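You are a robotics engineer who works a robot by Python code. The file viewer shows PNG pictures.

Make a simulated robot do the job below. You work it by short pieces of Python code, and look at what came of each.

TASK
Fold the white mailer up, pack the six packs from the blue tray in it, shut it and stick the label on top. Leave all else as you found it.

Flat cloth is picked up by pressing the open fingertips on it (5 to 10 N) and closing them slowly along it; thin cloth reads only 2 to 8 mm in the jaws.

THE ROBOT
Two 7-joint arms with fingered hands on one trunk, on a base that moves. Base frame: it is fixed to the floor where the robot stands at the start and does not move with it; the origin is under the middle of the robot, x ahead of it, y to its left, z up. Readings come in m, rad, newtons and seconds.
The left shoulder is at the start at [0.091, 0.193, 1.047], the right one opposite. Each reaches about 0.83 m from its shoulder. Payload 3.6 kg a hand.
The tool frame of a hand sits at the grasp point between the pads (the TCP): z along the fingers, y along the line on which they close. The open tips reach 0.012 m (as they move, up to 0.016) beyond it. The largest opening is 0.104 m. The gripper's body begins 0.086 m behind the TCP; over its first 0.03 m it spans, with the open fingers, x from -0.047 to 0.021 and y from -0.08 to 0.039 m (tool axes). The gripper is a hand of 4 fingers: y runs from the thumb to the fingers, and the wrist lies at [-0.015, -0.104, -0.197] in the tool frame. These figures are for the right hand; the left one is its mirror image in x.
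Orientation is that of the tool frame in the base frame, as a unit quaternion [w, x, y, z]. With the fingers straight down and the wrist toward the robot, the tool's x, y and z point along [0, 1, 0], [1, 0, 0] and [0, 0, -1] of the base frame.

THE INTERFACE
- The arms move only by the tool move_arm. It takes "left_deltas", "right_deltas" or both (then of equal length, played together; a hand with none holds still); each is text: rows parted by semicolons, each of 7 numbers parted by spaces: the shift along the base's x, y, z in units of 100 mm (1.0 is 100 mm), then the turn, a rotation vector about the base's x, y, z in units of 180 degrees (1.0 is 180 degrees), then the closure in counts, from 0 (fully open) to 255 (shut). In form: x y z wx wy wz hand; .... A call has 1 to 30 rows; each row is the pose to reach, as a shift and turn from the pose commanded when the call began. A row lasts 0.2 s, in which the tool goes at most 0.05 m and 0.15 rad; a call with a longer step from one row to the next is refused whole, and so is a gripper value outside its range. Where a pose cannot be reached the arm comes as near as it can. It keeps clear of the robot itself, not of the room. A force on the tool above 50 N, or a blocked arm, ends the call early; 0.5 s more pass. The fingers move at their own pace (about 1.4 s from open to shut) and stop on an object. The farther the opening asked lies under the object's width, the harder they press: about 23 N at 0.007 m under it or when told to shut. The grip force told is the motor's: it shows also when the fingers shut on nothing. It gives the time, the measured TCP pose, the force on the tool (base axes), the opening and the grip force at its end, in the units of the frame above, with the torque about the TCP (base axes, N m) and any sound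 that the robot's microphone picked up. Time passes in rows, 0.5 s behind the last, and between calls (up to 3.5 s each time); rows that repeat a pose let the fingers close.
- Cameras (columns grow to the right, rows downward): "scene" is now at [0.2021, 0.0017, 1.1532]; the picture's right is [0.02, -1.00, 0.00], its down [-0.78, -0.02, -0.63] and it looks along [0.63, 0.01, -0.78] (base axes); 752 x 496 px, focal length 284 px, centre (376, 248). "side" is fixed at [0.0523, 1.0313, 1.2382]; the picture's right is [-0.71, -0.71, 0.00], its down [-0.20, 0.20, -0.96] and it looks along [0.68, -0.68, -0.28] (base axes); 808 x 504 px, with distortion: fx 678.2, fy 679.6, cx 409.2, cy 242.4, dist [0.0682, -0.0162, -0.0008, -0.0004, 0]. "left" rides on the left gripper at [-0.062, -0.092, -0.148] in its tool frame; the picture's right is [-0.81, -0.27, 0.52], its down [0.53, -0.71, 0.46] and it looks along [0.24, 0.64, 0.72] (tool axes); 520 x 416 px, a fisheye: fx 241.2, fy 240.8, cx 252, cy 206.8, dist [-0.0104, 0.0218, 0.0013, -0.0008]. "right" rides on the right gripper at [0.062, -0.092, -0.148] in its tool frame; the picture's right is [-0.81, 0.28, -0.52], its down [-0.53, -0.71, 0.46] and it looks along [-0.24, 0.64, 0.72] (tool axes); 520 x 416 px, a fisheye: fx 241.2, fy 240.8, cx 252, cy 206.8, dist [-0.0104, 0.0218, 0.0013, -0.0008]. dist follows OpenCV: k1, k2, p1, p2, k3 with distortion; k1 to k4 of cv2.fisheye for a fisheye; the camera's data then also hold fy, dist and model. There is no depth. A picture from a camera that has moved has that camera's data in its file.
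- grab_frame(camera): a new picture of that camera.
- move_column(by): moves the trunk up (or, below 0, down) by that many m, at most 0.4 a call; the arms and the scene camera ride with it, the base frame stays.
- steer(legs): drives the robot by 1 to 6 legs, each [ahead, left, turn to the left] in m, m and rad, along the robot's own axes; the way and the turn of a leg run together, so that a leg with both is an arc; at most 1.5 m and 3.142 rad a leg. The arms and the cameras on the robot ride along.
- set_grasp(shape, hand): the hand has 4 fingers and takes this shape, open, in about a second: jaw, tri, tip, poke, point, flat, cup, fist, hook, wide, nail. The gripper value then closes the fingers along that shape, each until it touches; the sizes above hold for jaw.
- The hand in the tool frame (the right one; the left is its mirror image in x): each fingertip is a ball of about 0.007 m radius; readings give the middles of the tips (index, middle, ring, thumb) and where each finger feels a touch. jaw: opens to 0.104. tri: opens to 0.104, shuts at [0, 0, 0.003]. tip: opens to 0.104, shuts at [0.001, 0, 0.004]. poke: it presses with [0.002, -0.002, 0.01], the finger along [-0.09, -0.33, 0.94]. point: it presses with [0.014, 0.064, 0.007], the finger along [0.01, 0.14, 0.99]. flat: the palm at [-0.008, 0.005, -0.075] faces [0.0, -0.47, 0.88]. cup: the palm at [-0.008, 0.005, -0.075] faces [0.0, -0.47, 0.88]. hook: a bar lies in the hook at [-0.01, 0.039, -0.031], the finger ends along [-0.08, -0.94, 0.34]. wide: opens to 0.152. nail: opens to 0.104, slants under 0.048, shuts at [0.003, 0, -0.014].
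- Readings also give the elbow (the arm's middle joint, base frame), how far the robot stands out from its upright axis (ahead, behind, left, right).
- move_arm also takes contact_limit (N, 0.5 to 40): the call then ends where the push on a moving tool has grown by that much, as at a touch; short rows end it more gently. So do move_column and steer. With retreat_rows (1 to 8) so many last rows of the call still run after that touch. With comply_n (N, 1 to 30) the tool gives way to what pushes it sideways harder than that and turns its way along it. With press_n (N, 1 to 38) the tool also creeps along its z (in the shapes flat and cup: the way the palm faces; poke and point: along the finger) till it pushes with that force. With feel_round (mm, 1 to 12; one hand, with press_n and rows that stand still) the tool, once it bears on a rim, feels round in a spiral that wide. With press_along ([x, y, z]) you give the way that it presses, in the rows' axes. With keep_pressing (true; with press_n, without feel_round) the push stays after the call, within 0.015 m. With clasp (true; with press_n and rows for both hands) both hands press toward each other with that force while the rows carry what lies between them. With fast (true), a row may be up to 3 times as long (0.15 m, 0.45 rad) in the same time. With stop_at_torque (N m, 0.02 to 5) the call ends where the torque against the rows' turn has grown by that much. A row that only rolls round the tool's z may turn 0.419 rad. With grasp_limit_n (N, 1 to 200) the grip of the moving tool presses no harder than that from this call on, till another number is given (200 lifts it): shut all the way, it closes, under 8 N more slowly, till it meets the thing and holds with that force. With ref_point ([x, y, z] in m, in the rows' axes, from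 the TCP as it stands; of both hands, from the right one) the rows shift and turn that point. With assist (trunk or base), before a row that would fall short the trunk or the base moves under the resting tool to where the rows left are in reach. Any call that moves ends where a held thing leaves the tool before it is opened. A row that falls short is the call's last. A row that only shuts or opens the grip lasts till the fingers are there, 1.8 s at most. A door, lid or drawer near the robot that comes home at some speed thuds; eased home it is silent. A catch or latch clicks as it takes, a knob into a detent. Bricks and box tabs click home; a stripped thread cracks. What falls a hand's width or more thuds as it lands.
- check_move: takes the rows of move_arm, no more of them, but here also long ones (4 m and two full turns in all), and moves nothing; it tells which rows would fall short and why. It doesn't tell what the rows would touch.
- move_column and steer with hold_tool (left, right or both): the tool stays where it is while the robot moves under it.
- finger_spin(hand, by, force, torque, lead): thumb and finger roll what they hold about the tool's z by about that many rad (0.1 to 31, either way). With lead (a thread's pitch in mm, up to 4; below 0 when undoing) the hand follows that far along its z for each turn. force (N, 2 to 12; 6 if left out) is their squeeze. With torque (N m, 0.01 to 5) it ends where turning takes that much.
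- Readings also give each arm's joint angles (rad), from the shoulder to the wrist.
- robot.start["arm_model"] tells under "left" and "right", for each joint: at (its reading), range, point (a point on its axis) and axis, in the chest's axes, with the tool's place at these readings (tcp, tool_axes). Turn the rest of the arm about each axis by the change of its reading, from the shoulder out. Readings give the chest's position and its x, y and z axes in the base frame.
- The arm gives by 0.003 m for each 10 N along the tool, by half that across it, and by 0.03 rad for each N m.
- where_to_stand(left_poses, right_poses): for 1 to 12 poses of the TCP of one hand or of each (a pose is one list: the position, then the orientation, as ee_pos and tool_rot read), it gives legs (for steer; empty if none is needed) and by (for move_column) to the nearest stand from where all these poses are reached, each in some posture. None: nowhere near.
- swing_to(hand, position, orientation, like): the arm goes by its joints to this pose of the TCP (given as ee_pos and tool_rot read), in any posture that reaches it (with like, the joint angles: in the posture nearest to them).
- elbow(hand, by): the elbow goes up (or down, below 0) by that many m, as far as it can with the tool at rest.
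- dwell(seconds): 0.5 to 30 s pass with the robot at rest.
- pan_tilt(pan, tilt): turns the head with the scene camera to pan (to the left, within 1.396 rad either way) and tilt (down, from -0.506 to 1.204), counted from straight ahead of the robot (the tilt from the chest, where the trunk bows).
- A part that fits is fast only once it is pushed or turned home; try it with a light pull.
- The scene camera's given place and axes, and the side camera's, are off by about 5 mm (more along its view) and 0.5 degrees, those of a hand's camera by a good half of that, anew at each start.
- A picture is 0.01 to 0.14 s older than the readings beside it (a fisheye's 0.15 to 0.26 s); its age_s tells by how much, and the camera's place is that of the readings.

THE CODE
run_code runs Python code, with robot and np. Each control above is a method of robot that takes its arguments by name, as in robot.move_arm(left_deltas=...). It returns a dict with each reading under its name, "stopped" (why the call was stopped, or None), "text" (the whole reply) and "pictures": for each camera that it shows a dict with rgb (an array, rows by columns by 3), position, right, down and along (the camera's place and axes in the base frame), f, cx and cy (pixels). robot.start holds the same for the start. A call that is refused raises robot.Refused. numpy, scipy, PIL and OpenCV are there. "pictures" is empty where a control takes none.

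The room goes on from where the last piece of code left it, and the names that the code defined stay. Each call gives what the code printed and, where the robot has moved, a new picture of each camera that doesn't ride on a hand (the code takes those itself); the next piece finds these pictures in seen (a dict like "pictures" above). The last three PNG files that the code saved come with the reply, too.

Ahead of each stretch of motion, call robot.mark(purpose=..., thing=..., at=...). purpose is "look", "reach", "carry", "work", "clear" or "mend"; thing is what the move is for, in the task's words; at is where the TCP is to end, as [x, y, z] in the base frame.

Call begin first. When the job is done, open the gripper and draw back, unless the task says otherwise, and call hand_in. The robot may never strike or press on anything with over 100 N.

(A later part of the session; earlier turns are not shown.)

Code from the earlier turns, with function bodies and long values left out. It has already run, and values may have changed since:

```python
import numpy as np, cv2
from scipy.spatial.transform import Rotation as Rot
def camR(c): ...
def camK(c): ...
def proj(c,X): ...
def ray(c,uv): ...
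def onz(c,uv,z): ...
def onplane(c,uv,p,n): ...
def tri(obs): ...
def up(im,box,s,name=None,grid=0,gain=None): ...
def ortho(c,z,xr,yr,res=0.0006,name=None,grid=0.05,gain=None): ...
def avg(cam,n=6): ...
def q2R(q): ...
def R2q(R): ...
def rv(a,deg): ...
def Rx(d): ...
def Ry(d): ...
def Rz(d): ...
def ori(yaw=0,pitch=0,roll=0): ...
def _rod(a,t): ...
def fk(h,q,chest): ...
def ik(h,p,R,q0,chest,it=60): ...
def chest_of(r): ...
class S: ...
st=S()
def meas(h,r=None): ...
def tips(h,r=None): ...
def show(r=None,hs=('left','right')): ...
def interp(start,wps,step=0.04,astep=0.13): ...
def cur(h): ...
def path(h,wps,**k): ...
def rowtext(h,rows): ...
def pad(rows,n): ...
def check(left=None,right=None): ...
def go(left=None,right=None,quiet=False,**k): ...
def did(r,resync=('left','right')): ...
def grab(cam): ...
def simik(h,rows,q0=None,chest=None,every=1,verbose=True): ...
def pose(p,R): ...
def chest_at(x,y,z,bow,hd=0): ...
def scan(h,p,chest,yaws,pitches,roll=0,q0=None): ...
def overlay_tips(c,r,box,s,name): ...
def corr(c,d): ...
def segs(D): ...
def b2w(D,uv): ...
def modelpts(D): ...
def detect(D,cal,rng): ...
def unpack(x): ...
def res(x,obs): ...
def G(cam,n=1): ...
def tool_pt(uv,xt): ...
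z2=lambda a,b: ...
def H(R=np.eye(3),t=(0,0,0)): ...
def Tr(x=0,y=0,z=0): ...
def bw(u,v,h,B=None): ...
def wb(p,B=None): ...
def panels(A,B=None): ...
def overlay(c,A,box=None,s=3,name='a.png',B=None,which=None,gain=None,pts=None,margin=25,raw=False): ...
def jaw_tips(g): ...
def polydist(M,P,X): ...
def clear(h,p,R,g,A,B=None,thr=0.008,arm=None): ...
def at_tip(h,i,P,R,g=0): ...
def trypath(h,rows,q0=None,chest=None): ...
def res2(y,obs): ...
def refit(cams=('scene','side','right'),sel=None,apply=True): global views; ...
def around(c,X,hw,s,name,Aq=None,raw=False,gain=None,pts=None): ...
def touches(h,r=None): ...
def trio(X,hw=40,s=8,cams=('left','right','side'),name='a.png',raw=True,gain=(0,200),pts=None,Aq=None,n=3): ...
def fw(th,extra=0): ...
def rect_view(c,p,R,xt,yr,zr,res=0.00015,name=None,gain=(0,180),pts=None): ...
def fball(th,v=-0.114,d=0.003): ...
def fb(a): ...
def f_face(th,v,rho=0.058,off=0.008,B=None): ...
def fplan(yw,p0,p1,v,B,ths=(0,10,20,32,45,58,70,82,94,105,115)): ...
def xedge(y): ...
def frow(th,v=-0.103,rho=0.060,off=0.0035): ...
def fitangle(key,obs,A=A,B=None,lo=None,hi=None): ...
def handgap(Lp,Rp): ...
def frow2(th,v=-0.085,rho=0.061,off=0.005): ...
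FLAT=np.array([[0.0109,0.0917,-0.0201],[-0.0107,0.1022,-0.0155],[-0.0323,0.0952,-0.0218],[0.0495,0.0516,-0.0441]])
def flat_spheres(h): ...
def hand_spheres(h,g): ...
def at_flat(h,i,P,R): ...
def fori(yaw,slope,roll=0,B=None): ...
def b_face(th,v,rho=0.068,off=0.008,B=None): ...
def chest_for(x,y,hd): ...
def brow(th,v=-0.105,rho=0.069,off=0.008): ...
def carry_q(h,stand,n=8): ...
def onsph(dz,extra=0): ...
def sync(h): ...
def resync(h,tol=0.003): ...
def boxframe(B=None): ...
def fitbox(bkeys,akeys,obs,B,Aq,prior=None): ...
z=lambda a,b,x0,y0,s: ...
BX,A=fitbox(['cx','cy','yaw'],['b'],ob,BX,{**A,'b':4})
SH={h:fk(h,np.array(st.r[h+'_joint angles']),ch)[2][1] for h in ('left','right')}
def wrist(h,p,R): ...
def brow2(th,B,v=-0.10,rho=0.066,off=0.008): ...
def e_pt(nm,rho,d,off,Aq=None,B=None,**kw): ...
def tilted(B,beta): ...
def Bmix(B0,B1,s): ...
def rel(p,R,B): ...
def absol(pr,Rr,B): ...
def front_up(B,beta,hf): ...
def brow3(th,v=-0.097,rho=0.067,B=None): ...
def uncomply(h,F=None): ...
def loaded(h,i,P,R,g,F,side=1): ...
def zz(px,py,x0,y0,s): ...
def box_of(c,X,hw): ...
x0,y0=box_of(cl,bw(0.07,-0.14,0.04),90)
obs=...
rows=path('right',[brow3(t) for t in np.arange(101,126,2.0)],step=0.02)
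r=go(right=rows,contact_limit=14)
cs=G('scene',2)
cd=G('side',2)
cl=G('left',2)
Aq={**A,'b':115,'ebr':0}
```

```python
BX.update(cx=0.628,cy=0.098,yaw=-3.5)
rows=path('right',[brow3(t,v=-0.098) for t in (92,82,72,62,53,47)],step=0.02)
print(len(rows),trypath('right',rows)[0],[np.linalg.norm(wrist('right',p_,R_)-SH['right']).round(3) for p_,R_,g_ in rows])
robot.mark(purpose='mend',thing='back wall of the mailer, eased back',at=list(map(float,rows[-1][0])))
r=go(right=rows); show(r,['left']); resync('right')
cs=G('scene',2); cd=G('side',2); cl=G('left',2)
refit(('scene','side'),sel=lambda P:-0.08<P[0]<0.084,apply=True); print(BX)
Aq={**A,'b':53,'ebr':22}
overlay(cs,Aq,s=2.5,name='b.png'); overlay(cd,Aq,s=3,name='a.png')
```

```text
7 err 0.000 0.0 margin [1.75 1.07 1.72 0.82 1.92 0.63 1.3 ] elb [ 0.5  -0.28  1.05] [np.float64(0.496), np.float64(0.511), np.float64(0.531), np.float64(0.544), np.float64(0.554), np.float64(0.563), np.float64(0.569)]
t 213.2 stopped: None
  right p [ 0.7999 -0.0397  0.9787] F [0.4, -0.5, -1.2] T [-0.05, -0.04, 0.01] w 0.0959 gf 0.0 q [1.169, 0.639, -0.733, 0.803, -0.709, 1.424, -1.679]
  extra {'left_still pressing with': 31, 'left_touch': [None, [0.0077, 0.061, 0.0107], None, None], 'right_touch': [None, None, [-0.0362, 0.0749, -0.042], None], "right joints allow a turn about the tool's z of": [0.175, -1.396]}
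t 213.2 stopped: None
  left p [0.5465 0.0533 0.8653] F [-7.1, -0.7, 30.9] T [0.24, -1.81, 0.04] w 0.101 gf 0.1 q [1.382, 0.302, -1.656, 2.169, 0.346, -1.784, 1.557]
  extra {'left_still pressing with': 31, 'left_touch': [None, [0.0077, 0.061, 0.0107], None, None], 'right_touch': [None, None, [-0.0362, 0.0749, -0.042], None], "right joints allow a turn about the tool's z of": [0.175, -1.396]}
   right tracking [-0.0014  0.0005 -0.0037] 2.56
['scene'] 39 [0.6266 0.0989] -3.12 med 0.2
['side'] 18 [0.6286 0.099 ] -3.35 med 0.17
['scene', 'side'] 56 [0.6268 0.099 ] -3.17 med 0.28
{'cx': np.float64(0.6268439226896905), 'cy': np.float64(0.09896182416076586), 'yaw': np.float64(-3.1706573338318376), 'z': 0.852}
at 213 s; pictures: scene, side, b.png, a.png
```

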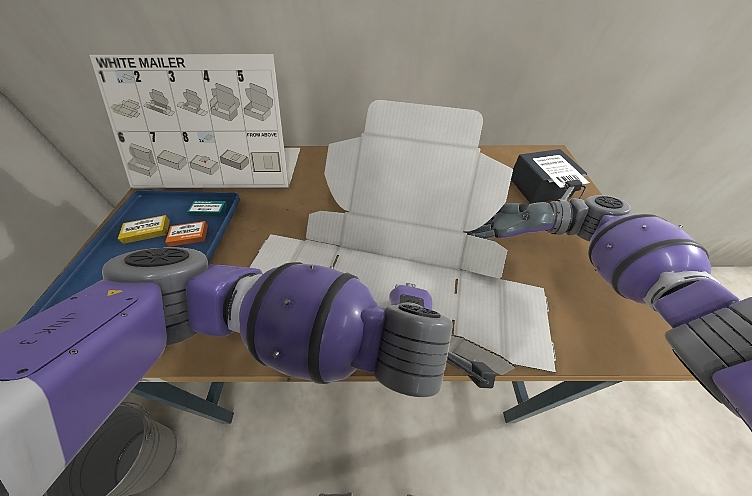

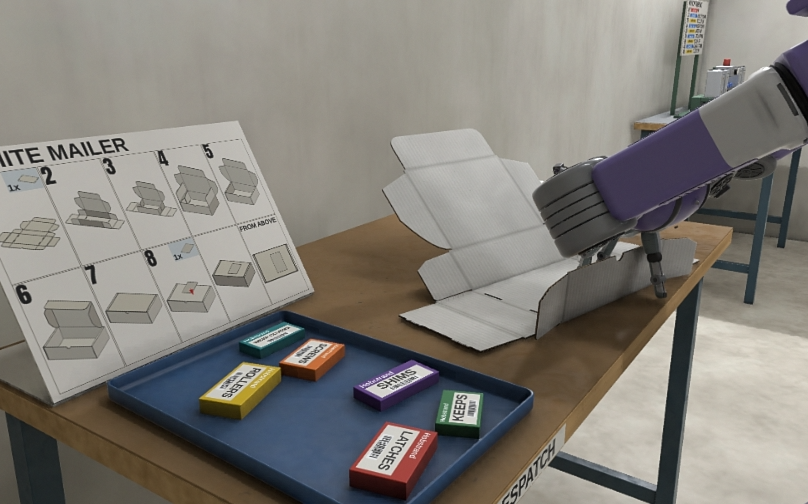

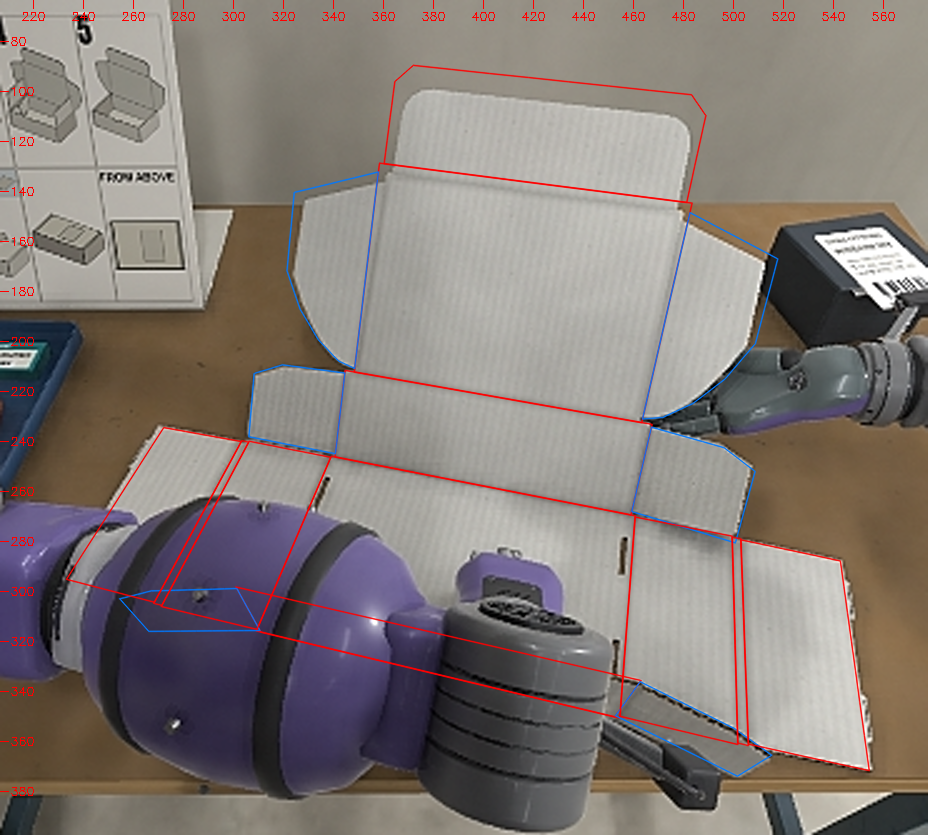

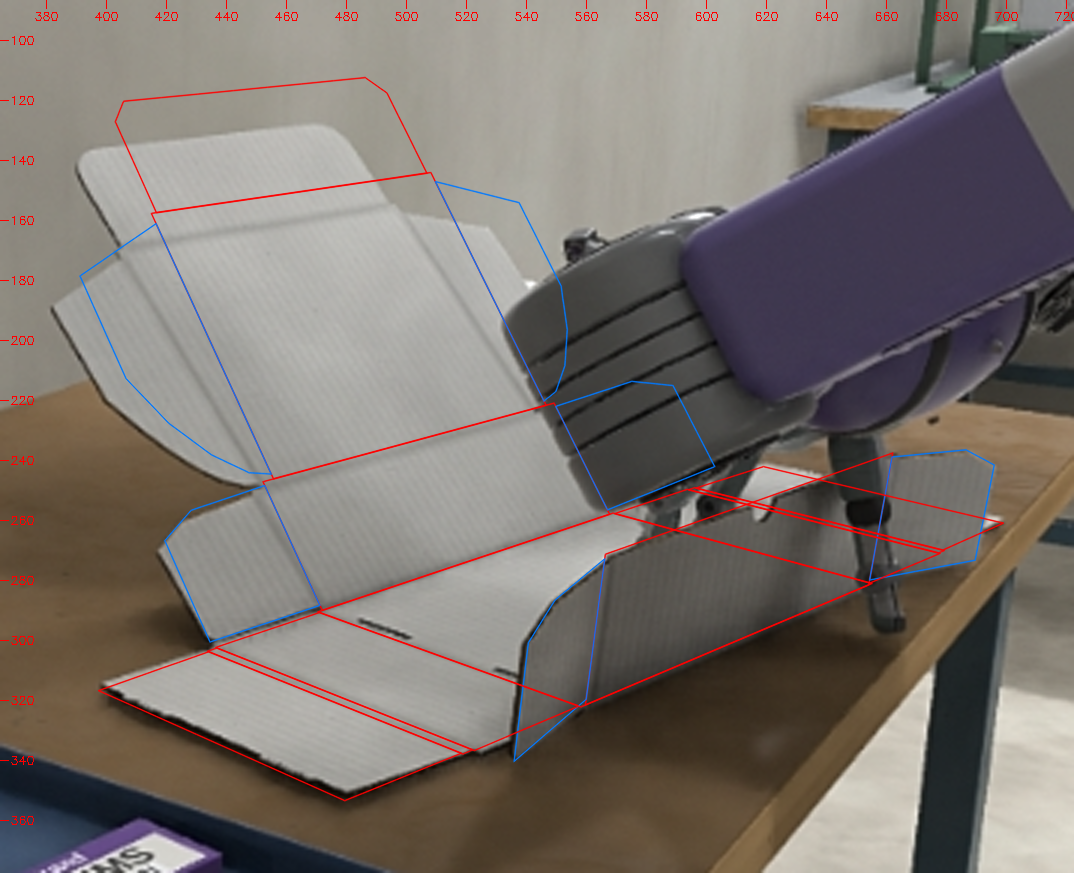

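```python
A.update(b=49,ebr=22,lid=-3)
uncomply('left'); pm,Rm=meas('left')
Rj=ori(BX['yaw'],-2,4); P=bw(-0.019,0.075,0.0085)
hov=at_tip('left',0,P+[0,0,0.012],Rj,0)
rowsL=path('left',[(pm+[-0.002,0,0.004],Rm,0,2),(pm+[-0.003,0.02,0.013],Rj,0,1),(hov,Rj,0,3)],step=0.04)
for F in (0,12,22,28): p_,R_=loaded('left',0,P,Rj,0,F); rowsL.append((p_,R_,0))
s_,o=trypath('left',rowsL); print(len(rowsL),s_,o[-1][0].round(2)); print(clear('left',hov,Rj,0,A,thr=0.012))
check(left=rowsL)
```

```text
10 err 0.000 0.0 margin [1.46 0.7  0.87 0.15 2.44 0.22 1.42] elb [0.39 0.47 1.1 ] [ 1.46  0.78 -1.69  2.32  0.43 -1.45  1.4 ]
index/floor:12
check: every row is in reach
left fingertips at the last pose, as now bent (base frame): [[0.606, 0.181, 0.843], [0.607, 0.198, 0.845], [0.609, 0.213, 0.849], [0.488, 0.192, 0.857]]
at 213 s; pictures: scene, side
```

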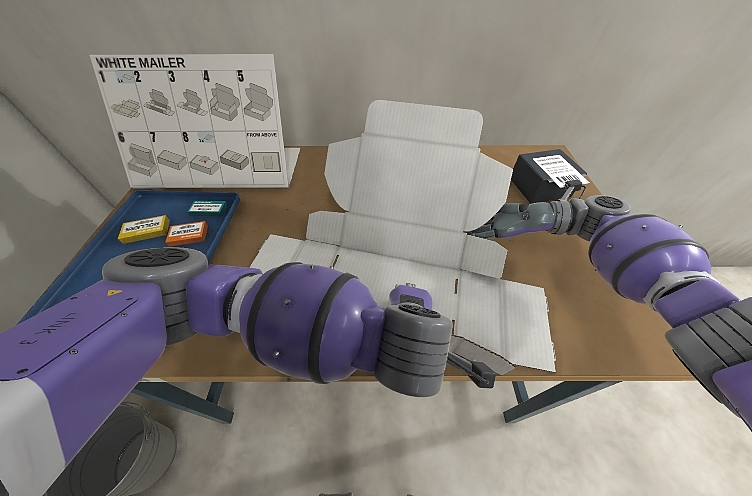

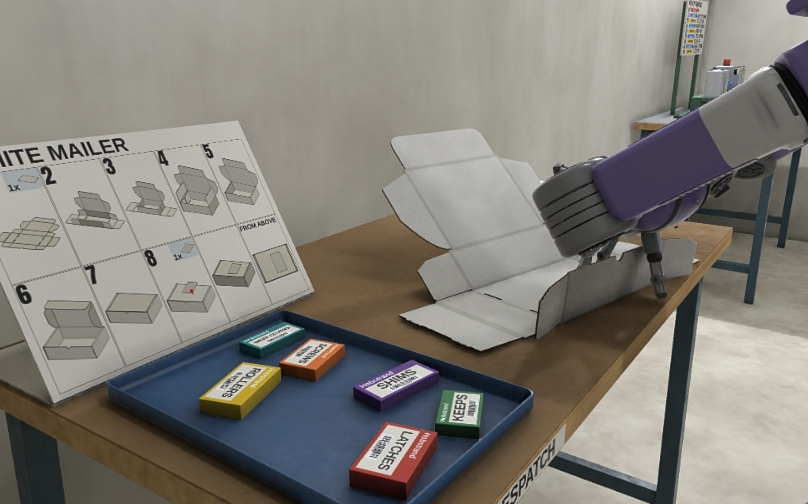

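```python
robot.mark(purpose='mend',thing='floor of the mailer, held farther left',at=list(map(float,at_tip('left',0,P,Rj,0))))
r=go(left=rowsL)
if not r['stopped']: r=go(left=[cur('left')]*3,press_n=31,keep_pressing=True)
show(r,['right'])
cs=G('scene',2); cd=G('side',2)
refit(('scene','side'),sel=lambda P:-0.08<P[0]<0.084,apply=True); print(BX)
print('R tips',np.array([wb(t) for t in tips('right')]).round(4)); print('L tips',np.array([wb(t) for t in tips('left')]).round(4))
overlay(cs,A,s=2.5,name='b.png')
def brow4(th,B=None):
    B=B or BX; v=np.interp(th,[50,60,90],[-0.098,-0.09,0.0]); rho=0.067
    R=fori(np.interp(th,[45,65,90,150],[-87,-81,-75,-80]),np.interp(th,[45,70,90,140],[17,25,35,52]),np.interp(th,[25,60,150],[12,0,0]),B)
    off=np.interp(th,[25,45,70,90,150],[0.016,0.013,0.008,0.0075,0.007])
    return (at_flat('right',2,b_face(th,v,rho,off,B),R),R,0)
for th in (55,62,70,78,85,92,100,110,120,130,140,146):
    p_,R_,g_=brow4(th); Aq={**A,'b':th,'ebr':22 if th<93 else 0,'lid':-max(3,th-127)}
    o=simik('left',[(*meas('left'),0)],verbose=False)
    print(th,wb(p_+R_@FLAT[2]).round(3),clear('right',p_,R_,0,Aq,thr=0.006),'| L',clear('left',*meas('left'),0,Aq,thr=0.003,arm=o[0][3]),np.linalg.norm(wrist('right',p_,R_)-SH['right']).round(3))
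print(trypath('right',[brow4(t) for t in range(52,147,5)])[0])
```

```text
t 215.8 stopped: None
  left p [0.5522 0.1889 0.8645] F [-0.1, 0.8, 23.3] T [0.1, -1.53, 0.02] w 0.1042 gf 0.0 q [1.428, 0.792, -1.646, 2.344, 0.368, -1.475, 1.375]
  extra {'left_touch': [[-0.0057, 0.0596, 0.008], [0.0081, 0.0659, 0.0088], None, None], 'right_touch': [None, None, [-0.0365, 0.0722, -0.04], None], "left joints allow a turn about the tool's z of": [4.189, -1.571]}
t 216.8 stopped: None
  left p [0.5542 0.1883 0.8639] F [0.9, -0.2, 29.8] T [0.13, -1.97, 0.03] w 0.0993 gf 0.0 q [1.417, 0.799, -1.651, 2.349, 0.332, -1.471, 1.384]
  extra {'left_mean force': [0.36, 0.15, 28.79], 'left_still pressing with': 31, 'left_touch': [[-0.0073, 0.0578, 0.0091], [0.0061, 0.0649, 0.0108], None, None], 'right_mean force': [0.38, -0.16, -0.4], 'right_touch': [None, None, [-0.0369, 0.0732, -0.042], None], "left joints allow a turn about the tool's z of": [4.189, -1.571]}
t 216.8 stopped: None
  right p [ 0.8003 -0.0395  0.9777] F [0.2, 0.1, -1.1] T [-0.04, -0.03, 0.03] w 0.0959 gf 0.1 q [1.168, 0.637, -0.733, 0.805, -0.709, 1.424, -1.679]
  extra {'left_mean force': [0.36, 0.15, 28.79], 'left_still pressing with': 31, 'left_touch': [[-0.0073, 0.0578, 0.0091], [0.0061, 0.0649, 0.0108], None, None], 'right_mean force': [0.38, -0.16, -0.4], 'right_touch': [None, None, [-0.0369, 0.0732, -0.042], None], "left joints allow a turn about the tool's z of": [4.189, -1.571]}
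['scene'] 45 [0.6248 0.1002] -3.73 med 0.11
['side'] 28 [0.6233 0.0998] -4.48 med 0.25
['scene', 'side'] 69 [0.6251 0.1001] -3.8 med 0.2
{'cx': np.float64(0.6251114121873154), 'cy': np.float64(0.10011342916648462), 'yaw': np.float64(-3.7991494768925786), 'z': 0.852}
R tips [[ 0.1834 -0.1006  0.0302]
 [ 0.1594 -0.0903  0.0271]
 [ 0.1384 -0.1008  0.0325]
 [ 0.217  -0.1361  0.0474]]
L tips [[-0.0185  0.0769  0.0069]
 [-0.0147  0.0952  0.0079]
 [-0.0166  0.1102  0.013 ]
 [-0.1362  0.0826  0.0108]]
55 [ 0.134 -0.094  0.049] ring/b:-1 ring/ebr:0 ring/lid:-1 ring/dr:-3 palm/dr:6 | L index/floor:-1 middle/floor:-0 index/table:2 middle/table:3 0.557
62 [ 0.126 -0.084  0.055] ring/b:-0 ring/ebr:5 ring/lid:-1 ring/dr:-5 palm/dr:-5 | L index/floor:-1 middle/floor:-0 index/table:2 middle/table:3 0.55
70 [ 0.117 -0.06   0.06 ] ring/b:-0 ring/lid:-0 ring/dr:-1 palm/dr:-20 wrist/dr:-7 | L index/floor:-1 middle/floor:-0 index/table:2 middle/table:3 0.539
78 [ 0.108 -0.036  0.064] ring/b:-0 ring/lid:2 palm/lid:-1 palm/dr:-12 wrist/dr:-10 | L index/floor:-1 middle/floor:-0 index/table:2 middle/table:3 0.529
85 [ 0.1   -0.015  0.066] ring/b:-0 ring/lid:2 palm/lid:4 palm/dr:2 wrist/dr:5 | L index/floor:-1 middle/floor:-0 index/table:2 middle/table:3 0.521
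92 [0.091 0.    0.067] ring/b:-1 ring/lid:3 | L index/floor:-1 middle/floor:-0 index/table:2 middle/table:3 0.513
100 [0.082 0.    0.067] ring/b:-1 ring/lid:4 | L index/floor:-1 middle/floor:-0 index/table:2 middle/table:3 0.498
110 [ 0.07  -0.     0.065] ring/b:-1 ring/lid:4 | L index/floor:-1 middle/floor:-0 index/table:2 middle/table:3 0.48
120 [0.059 0.    0.062] ring/b:-1 ring/lid:5 | L index/floor:-1 middle/floor:-0 index/table:2 middle/table:3 0.464
130 [0.049 0.    0.056] ring/b:-1 ring/lid:5 | L index/floor:-1 middle/floor:-0 index/table:2 middle/table:3 0.451
140 [0.04  0.    0.048] ring/b:-1 ring/lid:5 | L index/floor:-1 middle/floor:-0 index/table:2 middle/table:3 0.439
146 [0.035 0.    0.043] middle/b:4 ring/b:-1 ring/lid:5 | L index/floor:-1 middle/floor:-0 index/table:2 middle/table:3 0.435
err 0.000 0.0 margin [1.55 1.04 1.39 0.81 1.51 0.65 1.32] elb [ 0.53 -0.3   1.1 ]
at 217 s; pictures: scene, side, b.png
```

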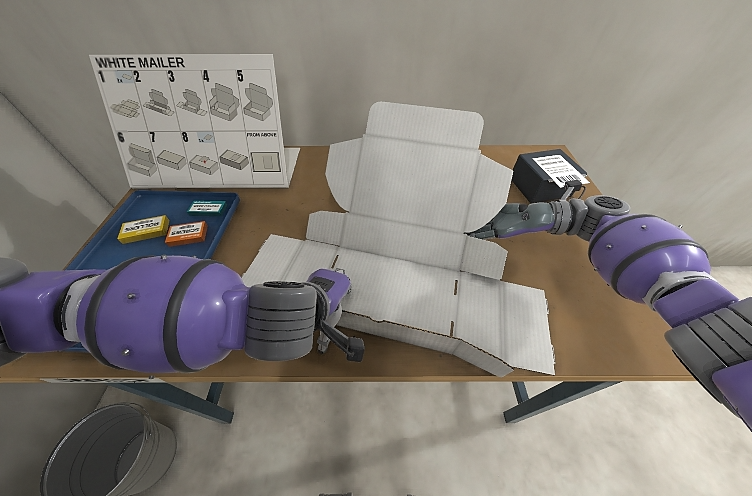

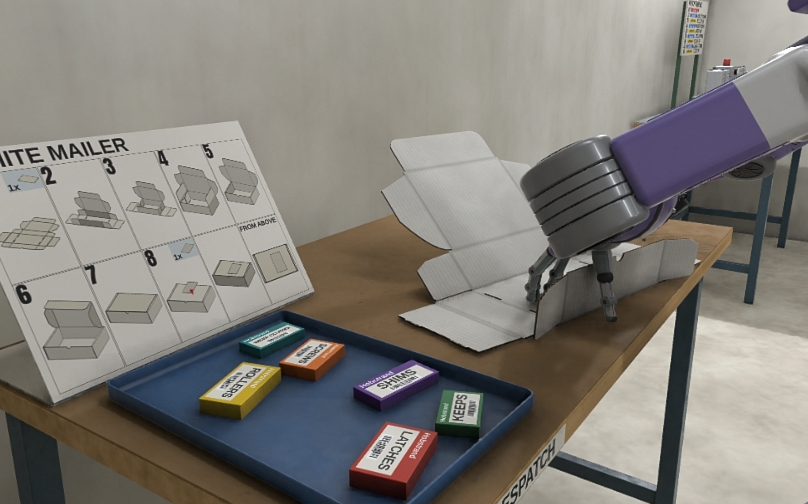

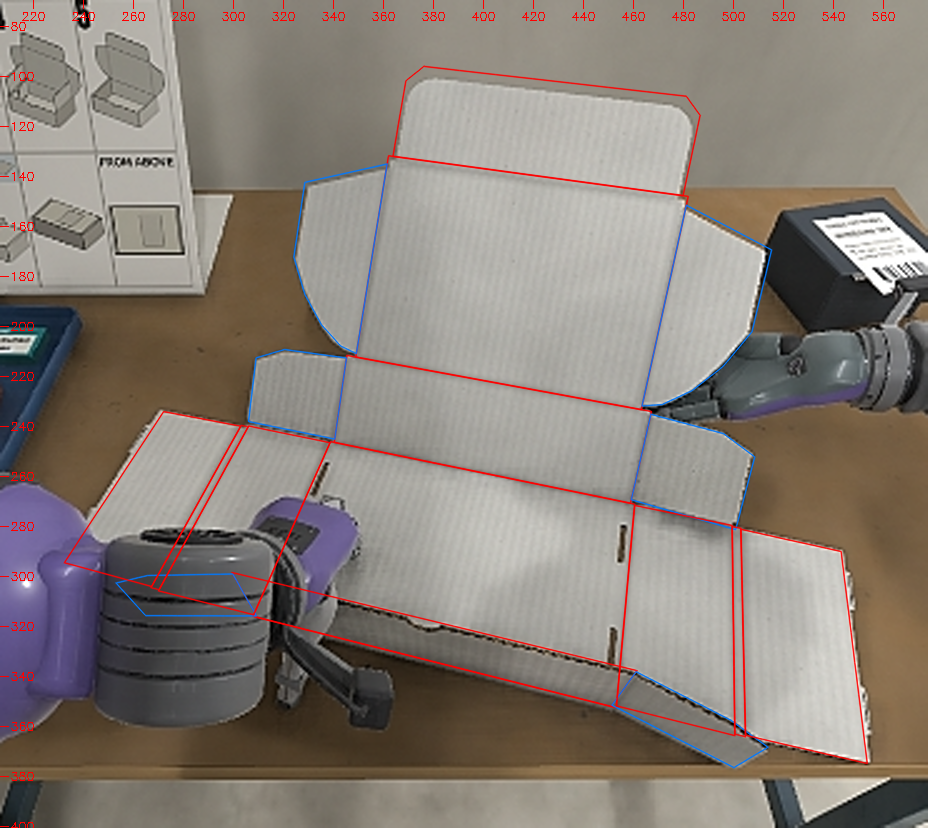

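```python
def bp(th,v,yaw,slope,rho=0.067,B=None):
    B=B or BX; R=fori(yaw,slope,np.interp(th,[25,60,150],[12,0,0]),B); off=np.interp(th,[25,45,70,90,150],[0.016,0.013,0.008,0.0075,0.007])
    return (at_flat('right',2,b_face(th,v,rho,off,B),R),R,0)
K1=[(55,-0.099,-85,16),(63,-0.099,-81,17),(71,-0.096,-76,19),(78,-0.082,-72,21),(83,-0.056,-70,24),(87,-0.028,-70,28),(90,-0.003,-71,32),(94,0.006,-72,35)]
def bdeep(th): return bp(th,0.006,np.interp(th,[94,146],[-72,-74]),np.interp(th,[94,140],[35,52]))
for k in K1:
    p_,R_,g_=bp(*k); print(k,clear('right',p_,R_,0,{**A,'b':k[0]},thr=0.006),np.linalg.norm(wrist('right',p_,R_)-SH['right']).round(3))
rows=path('right',[bp(*k) for k in K1],step=0.03); print(len(rows),trypath('right',rows+[bdeep(t) for t in range(98,147,4)])[0])
```

```text
(55, -0.099, -85, 16) ring/b:0 ring/ebr:0 ring/lid:2 ring/dr:1 0.564
(63, -0.099, -81, 17) ring/b:1 ring/ebr:2 ring/lid:2 ring/dr:2 0.565
(71, -0.096, -76, 19) ring/b:-0 ring/ebr:5 ring/lid:3 ring/dr:4 0.568
(78, -0.082, -72, 21) ring/b:-0 ring/lid:4 0.568
(83, -0.056, -70, 24) ring/b:-0 ring/lid:4 0.561
(87, -0.028, -70, 28) ring/b:-0 ring/lid:4 0.549
(90, -0.003, -71, 32) ring/b:-1 ring/lid:4 0.536
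(94, 0.006, -72, 35) ring/b:-1 ring/lid:4 0.524
11 err 0.000 0.0 margin [1.51 0.99 1.36 0.83 1.58 0.45 1.26] elb [ 0.54 -0.28  1.11]
at 217 s; pictures: none, as the robot has not moved
```

```python
robot.mark(purpose='work',thing='back wall of the mailer, folded up',at=list(map(float,bdeep(144)[0])))
r=go(right=rows)
if not r['stopped']:
    r=go(right=path('right',[bdeep(t) for t in np.arange(97,125,3.0)],step=0.02),contact_limit=12); show(r,['left'])
print('R tips',np.array([wb(t) for t in tips('right')]).round(4)); print('L tips',np.array([wb(t) for t in tips('left')]).round(4))
cs=G('scene',2); cd=G('side',2); cl=G('left',2)
Aq={**A,'b':115,'ebr':0}
overlay(cs,Aq,s=2.5,name='b.png'); overlay(cd,Aq,s=3,name='a.png'); around(cl,bw(0.07,-0.14,0.04),90,5,'c.png',Aq)
```

```text
t 219.6 stopped: None
  right p [0.7468 0.1059 1.0146] F [4.0, -1.8, -0.6] T [-0.17, -0.36, 0.09] w 0.0959 gf 0.0 q [1.326, 0.585, -0.922, 1.225, -1.018, 1.246, -1.391]
  extra {'left_still pressing with': 31, 'left_touch': [None, [0.007, 0.0615, 0.0103], None, None], 'right_touch': [None, None, [-0.0386, 0.1021, -0.027], None], "right joints allow a turn about the tool's z of": [0.698, -1.571]}
t 222.2 stopped: stopped in row 10 (right hand): the force on the tool changed by as much as was asked; the commanded pose now lies on the row's line, as far along as the tool got
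  right p [0.7198 0.1228 1.0131] F [8.3, 1.4, 1.7] T [0.18, -0.76, 0.12] w 0.0959 gf 0.2 q [1.388, 0.665, -1.044, 1.482, -1.194, 1.108, -1.169]
  extra {'left_still pressing with': 31, 'left_touch': [None, [0.0064, 0.0571, 0.0121], None, None], 'right_touch': [None, None, [-0.0377, 0.1014, -0.0217], None], "right joints allow a turn about the tool's z of": [1.222, -1.571], 'stopped in row 10 (right hand)': "the force on the tool changed by as much as was asked; the commanded pose now lies on the row's line, as far along as the tool got"}
t 222.2 stopped: stopped in row 10 (right hand): the force on the tool changed by as much as was asked; the commanded pose now lies on the row's line, as far along as the tool got
  left p [0.5556 0.1884 0.8658] F [3.1, 1.1, 32.6] T [0.14, -1.93, 0.02] w 0.0941 gf 0.0 q [1.421, 0.798, -1.648, 2.351, 0.335, -1.475, 1.382]
  extra {'left_still pressing with': 31, 'left_touch': [None, [0.0064, 0.0571, 0.0121], None, None], 'right_touch': [None, None, [-0.0377, 0.1014, -0.0217], None], "right joints allow a turn about the tool's z of": [1.222, -1.571], 'stopped in row 10 (right hand)': "the force on the tool changed by as much as was asked; the commanded pose now lies on the row's line, as far along as the tool got"}
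R tips [[0.1159 0.0146 0.0656]
 [0.0926 0.0155 0.0536]
 [0.0725 0.002  0.0616]
 [0.1487 0.0001 0.1032]]
L tips [[-0.0174  0.0785  0.0096]
 [-0.0198  0.0955  0.0088]
 [-0.0154  0.1106  0.0152]
 [-0.1338  0.0828  0.0134]]
at 226 s; pictures: scene, side, b.png, a.png, c.png
```

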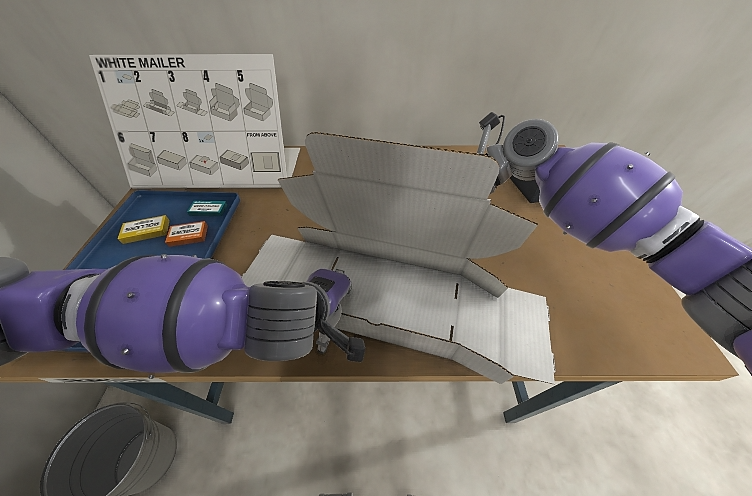

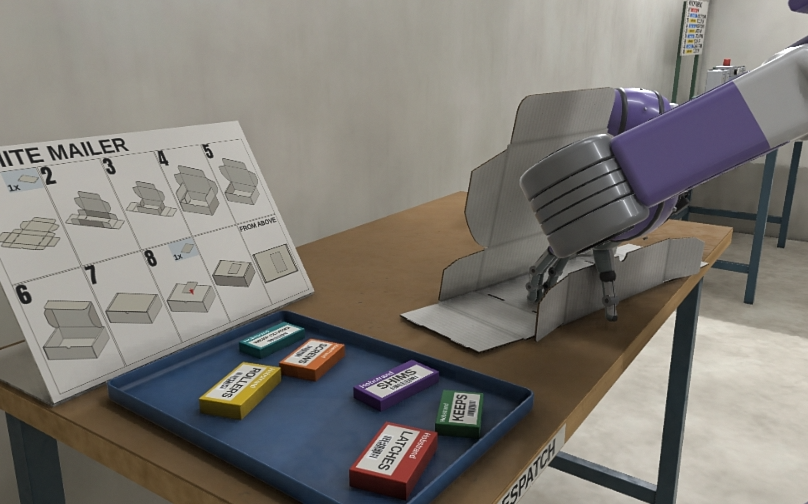

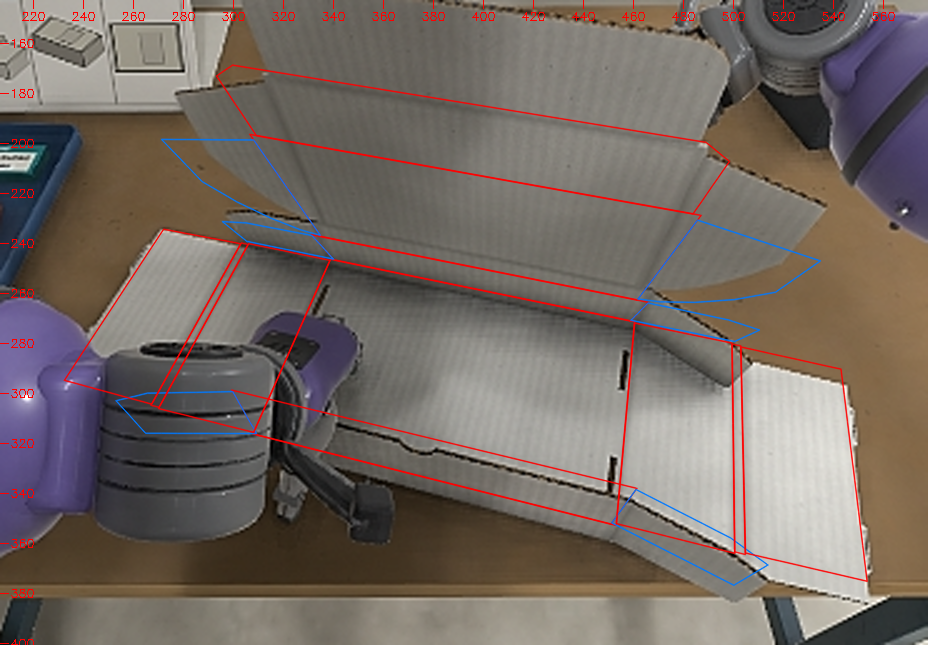

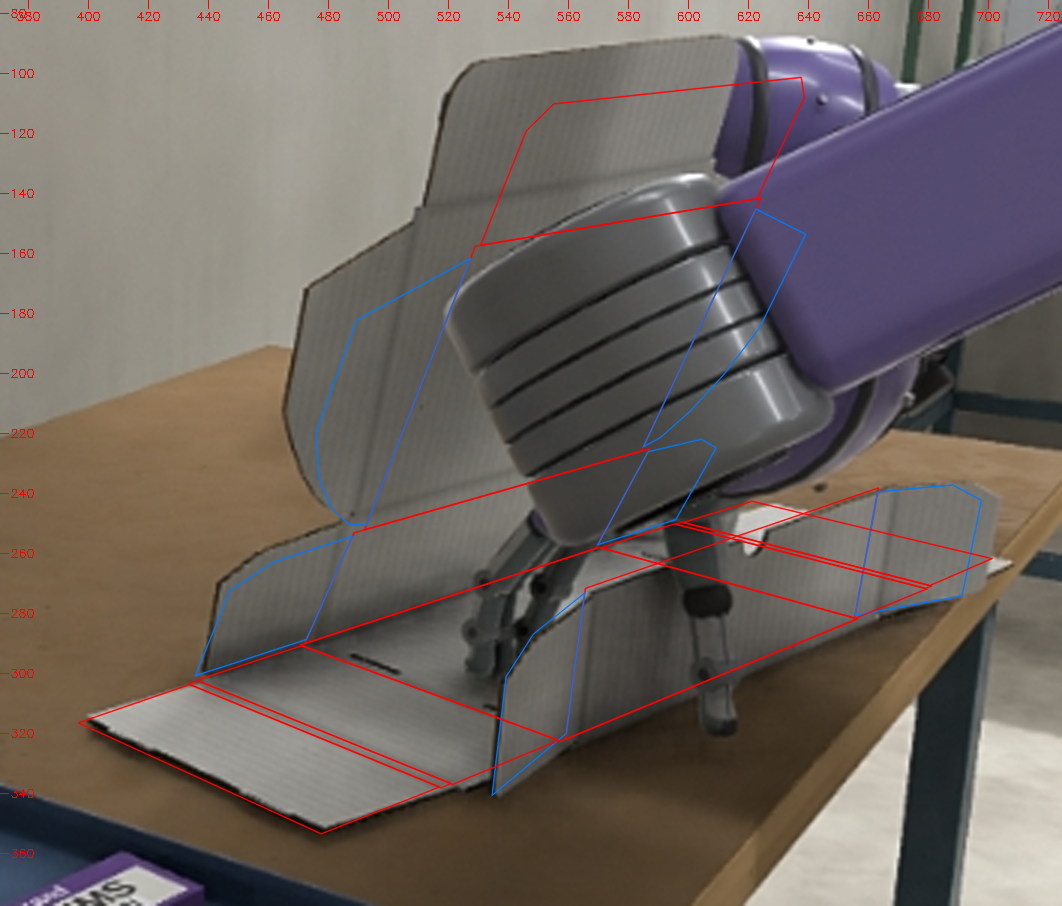

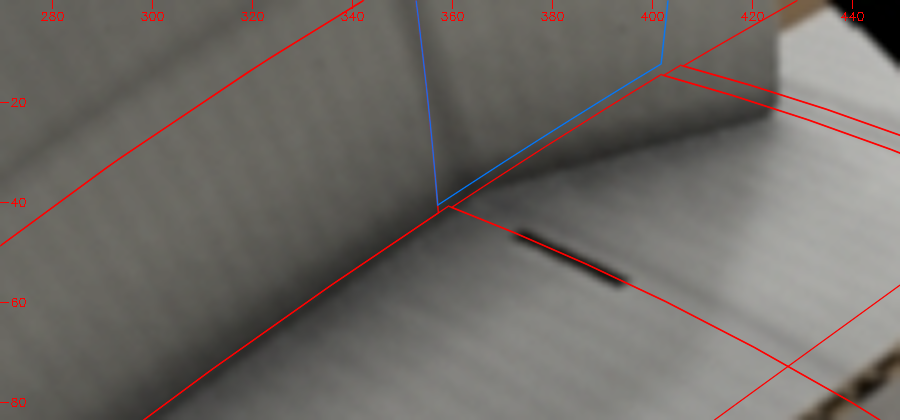

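```python
def lastbox(c,Aq,B=None,margin=25):
    U=proj(c,np.vstack([v[2] for k,v in panels(Aq,B).items()])); return int(max(0,U[:,0].min()-margin)),int(max(0,U[:,1].min()-margin))
xs,ys=lastbox(cs,Aq); xd,yd=lastbox(cd,Aq); xl,yl=box_of(cl,bw(0.07,-0.14,0.04),90)
S_=lambda a,b:zz(a,b,xs,ys,2.5); D_=lambda a,b:zz(a,b,xd,yd,3); L_=lambda a,b:zz(a,b,xl,yl,5)
obs=[(cs,'ir',3,S_(868,603)),(cs,'ir',2,S_(846,383)),(cs,'il',2,S_(163,230)),(cs,'f',0,S_(616,541)),(cs,'f',1,S_(631,500)),(cs,'ebr',4,S_(727,388)),(cs,'ebr',3,S_(751,361)),(cs,'ebr',1,S_(654,291)),(cs,'lid',1,S_(708,146)),(cs,'lid',2,S_(263,74)),(cs,'dr',5,S_(826,207)),(cs,'dl',5,S_(176,92)),(cs,'efr',4,S_(735,602)),
(cd,'il',3,D_(321,830)),(cd,'il',2,D_(88,716)),(cd,'ir',3,D_(1012,564)),(cd,'lid',2,D_(415,208)),(cd,'b',2,D_(342,520)),(cd,'ebl',4,D_(202,670)),(cd,'f',0,D_(878,616)),(cd,'f',1,D_(885,493)),(cl,'ebr',4,L_(777,108))]
Bn,An=fitbox(['cx','cy','z','yaw','pitch','roll'],['b','lid','ebr','sr','tr','sl'],obs,{**BX,'roll':0,'pitch':0},{**A,'b':107,'ebr':20})
overlay(cs,An,s=2.5,name='b.png',B=Bn); overlay(cd,An,s=3,name='a.png',B=Bn); overlay(cl,An,s=2,name='c.png',B=Bn,box=(0,0,520,416))
print('R tips',np.array([wb(t,Bn) for t in tips('right')]).round(4))
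```

```text
{'cx': 0.6171, 'cy': 0.1, 'z': 0.8549, 'yaw': -4.9633, 'pitch': -0.3099, 'roll': -1.0143} {'b': 103.6, 'lid': -1.1, 'ebr': 23.0, 'sr': -0.9, 'tr': -3.5, 'sl': 1.8} [-0.2 -0.2  0.   0.3  0.2 -0.6 -2.9 -1.9  0.5  0.7  0.5 -0.9  0.9  0.7 -0.6 -0.1 -0.6  0.3  0.5  0.2  0.2 -1.3  0.1 -0.1 -0.3 -0.2  0.7  0.2 -1.2  0.   0.5
 -0.1  0.6  0.1  0.1 -0.9  0.1  2.1 -2.2  0.3  3.5 -2.9  0.2  0.6]
R tips [[0.124  0.0167 0.0624]
 [0.1005 0.0173 0.0505]
 [0.0807 0.0033 0.0583]
 [0.1572 0.0022 0.0995]]
at 226 s; pictures: b.png, a.png, c.png
```

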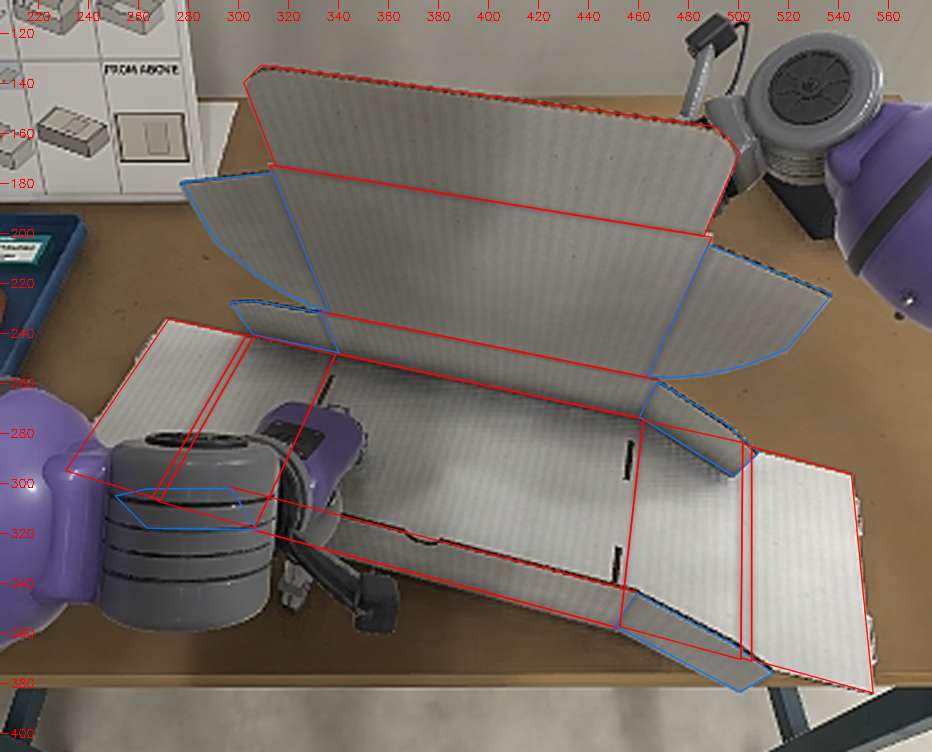

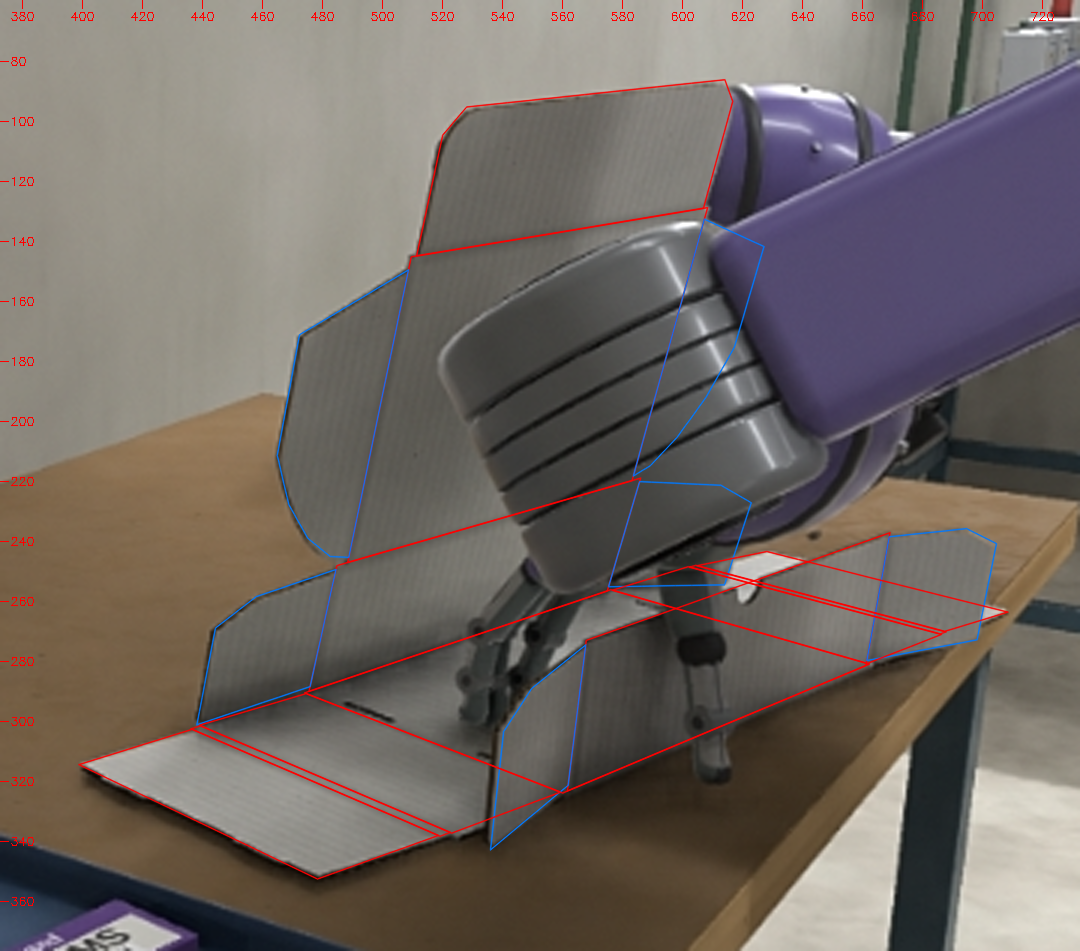

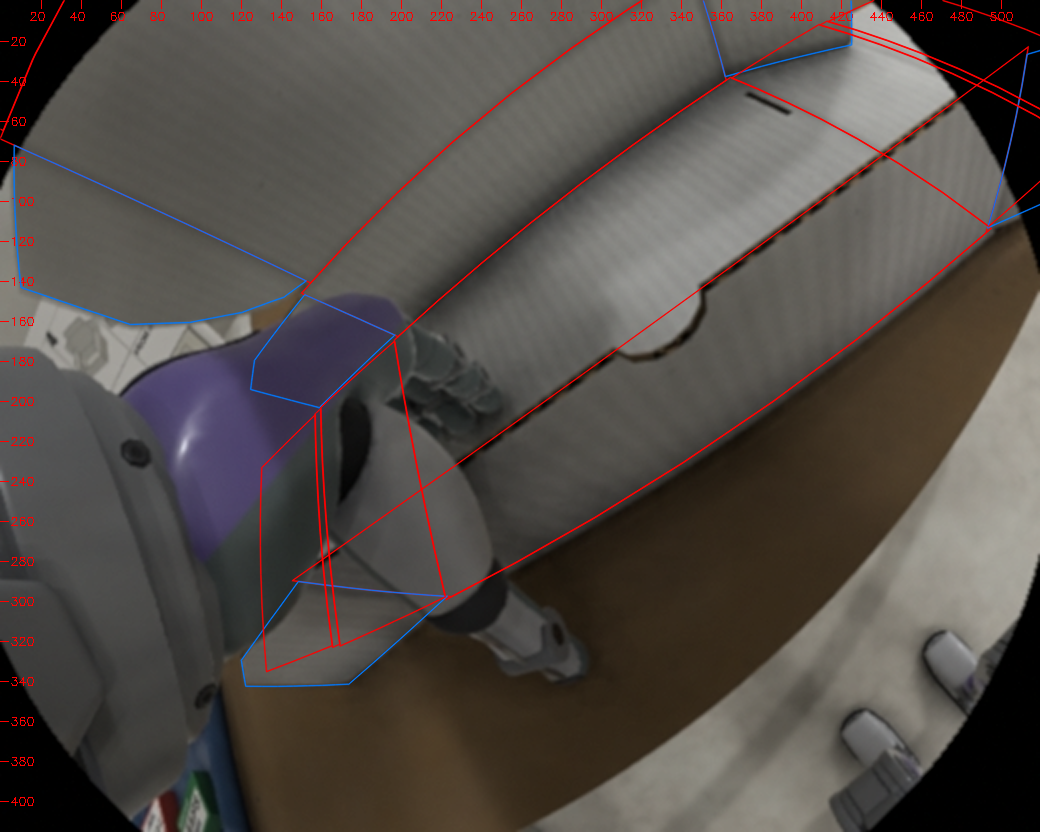

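```python
def ff(p,R,Fv,Pc):
    "command for pose p,R under force Fv on the tool at Pc"
    Fv=np.array(Fv,float); zt=R[:,2]; Fa=(Fv@zt)*zt; dth=-0.04*np.cross(Pc-p,Fv)
    return p-0.00045*Fa-0.0002*(Fv-Fa)+np.cross(dth,0.12*zt),Rot.from_rotvec(dth).as_matrix()@R
BX.update(cx=Bn['cx'],cy=Bn['cy'],yaw=Bn['yaw']); Bq={**BX,'z':BX['z']+0.003}
uncomply('right'); print('cmd ring',wb(st.cmd['right'][0]+st.cmd['right'][1]@FLAT[2]).round(4))
def bdeep2(th,F,rho=0.077,v=0.015):
    p_,R_,g_=bp(th,v,np.interp(th,[94,146],[-71,-73]),np.interp(th,[104,140],[42,52]),rho,Bq)
    t=np.radians(th); n=boxframe()[:3,:3]@[np.sin(t),0,-np.cos(t)]
    return (*ff(p_,R_,F*n,p_+R_@FLAT[2]),0)
w=[bdeep2(102,7,0.066,0.008),bdeep2(103,8,0.075,0.012)]+[bdeep2(t,F) for t,F in [(105,10),(108,12),(111,12),(114,12),(117,12),(120,11),(123,11),(126,10)]]
rows=path('right',w,step=0.02); print(len(rows),trypath('right',rows)[0],[wb(p_+R_@FLAT[2]).round(3).tolist() for p_,R_,g_ in rows])
r=go(right=rows,contact_limit=13); show(r,['left'])
print('R tips',np.array([wb(t) for t in tips('right')]).round(4)); print('L tips',np.array([wb(t) for t in tips('left')]).round(4))
cs=G('scene',2); cd=G('side',2); cl=G('left',2)
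Aq={**A,'b':124,'ebr':0}
overlay(cs,Aq,s=2.5,name='b.png'); overlay(cd,Aq,s=3,name='a.png'); overlay(cl,Aq,s=2,name='c.png',box=(0,0,520,416))
```

```text
cmd ring [0.0765 0.0066 0.0637]
10 err 0.000 0.0 margin [1.55 1.04 1.46 0.9  1.64 0.84 1.81] elb [ 0.54 -0.28  1.1 ] [[0.077, 0.009, 0.071], [0.073, 0.013, 0.079], [0.069, 0.016, 0.081], [0.064, 0.017, 0.081], [0.061, 0.017, 0.08], [0.057, 0.017, 0.078], [0.053, 0.017, 0.077], [0.05, 0.017, 0.075], [0.047, 0.017, 0.073], [0.044, 0.017, 0.071]]
t 230.9 stopped: None
  right p [0.6897 0.1387 1.0166] F [0.7, 0.7, 0.6] T [0.01, 0.01, -0.03] w 0.0959 gf 0.1 q [1.395, 0.688, -1.082, 1.614, -1.237, 1.073, -0.979]
  extra {'left_still pressing with': 31, 'left_touch': [None, [0.0068, 0.0624, 0.0111], None, None], 'right_touch': [None, None, [-0.0439, 0.0996, -0.0171], None], "right joints allow a turn about the tool's z of": [1.571, -1.222]}
t 230.9 stopped: None
  left p [0.5518 0.1876 0.8652] F [-5.1, 1.8, 31.3] T [0.2, -1.87, 0.16] w 0.0946 gf 0.0 q [1.417, 0.794, -1.649, 2.353, 0.34, -1.485, 1.388]
  extra {'left_still pressing with': 31, 'left_touch': [None, [0.0068, 0.0624, 0.0111], None, None], 'right_touch': [None, None, [-0.0439, 0.0996, -0.0171], None], "right joints allow a turn about the tool's z of": [1.571, -1.222]}
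R tips [[0.0855 0.0261 0.0685]
 [0.0613 0.0265 0.0581]
 [0.0345 0.0176 0.0737]
 [0.1207 0.0133 0.1044]]
L tips [[-0.0144  0.0779  0.0097]
 [-0.0137  0.0955  0.0086]
 [-0.0134  0.1102  0.014 ]
 [-0.1312  0.0796  0.0134]]
at 235 s; pictures: scene, side, b.png, a.png, c.png
```

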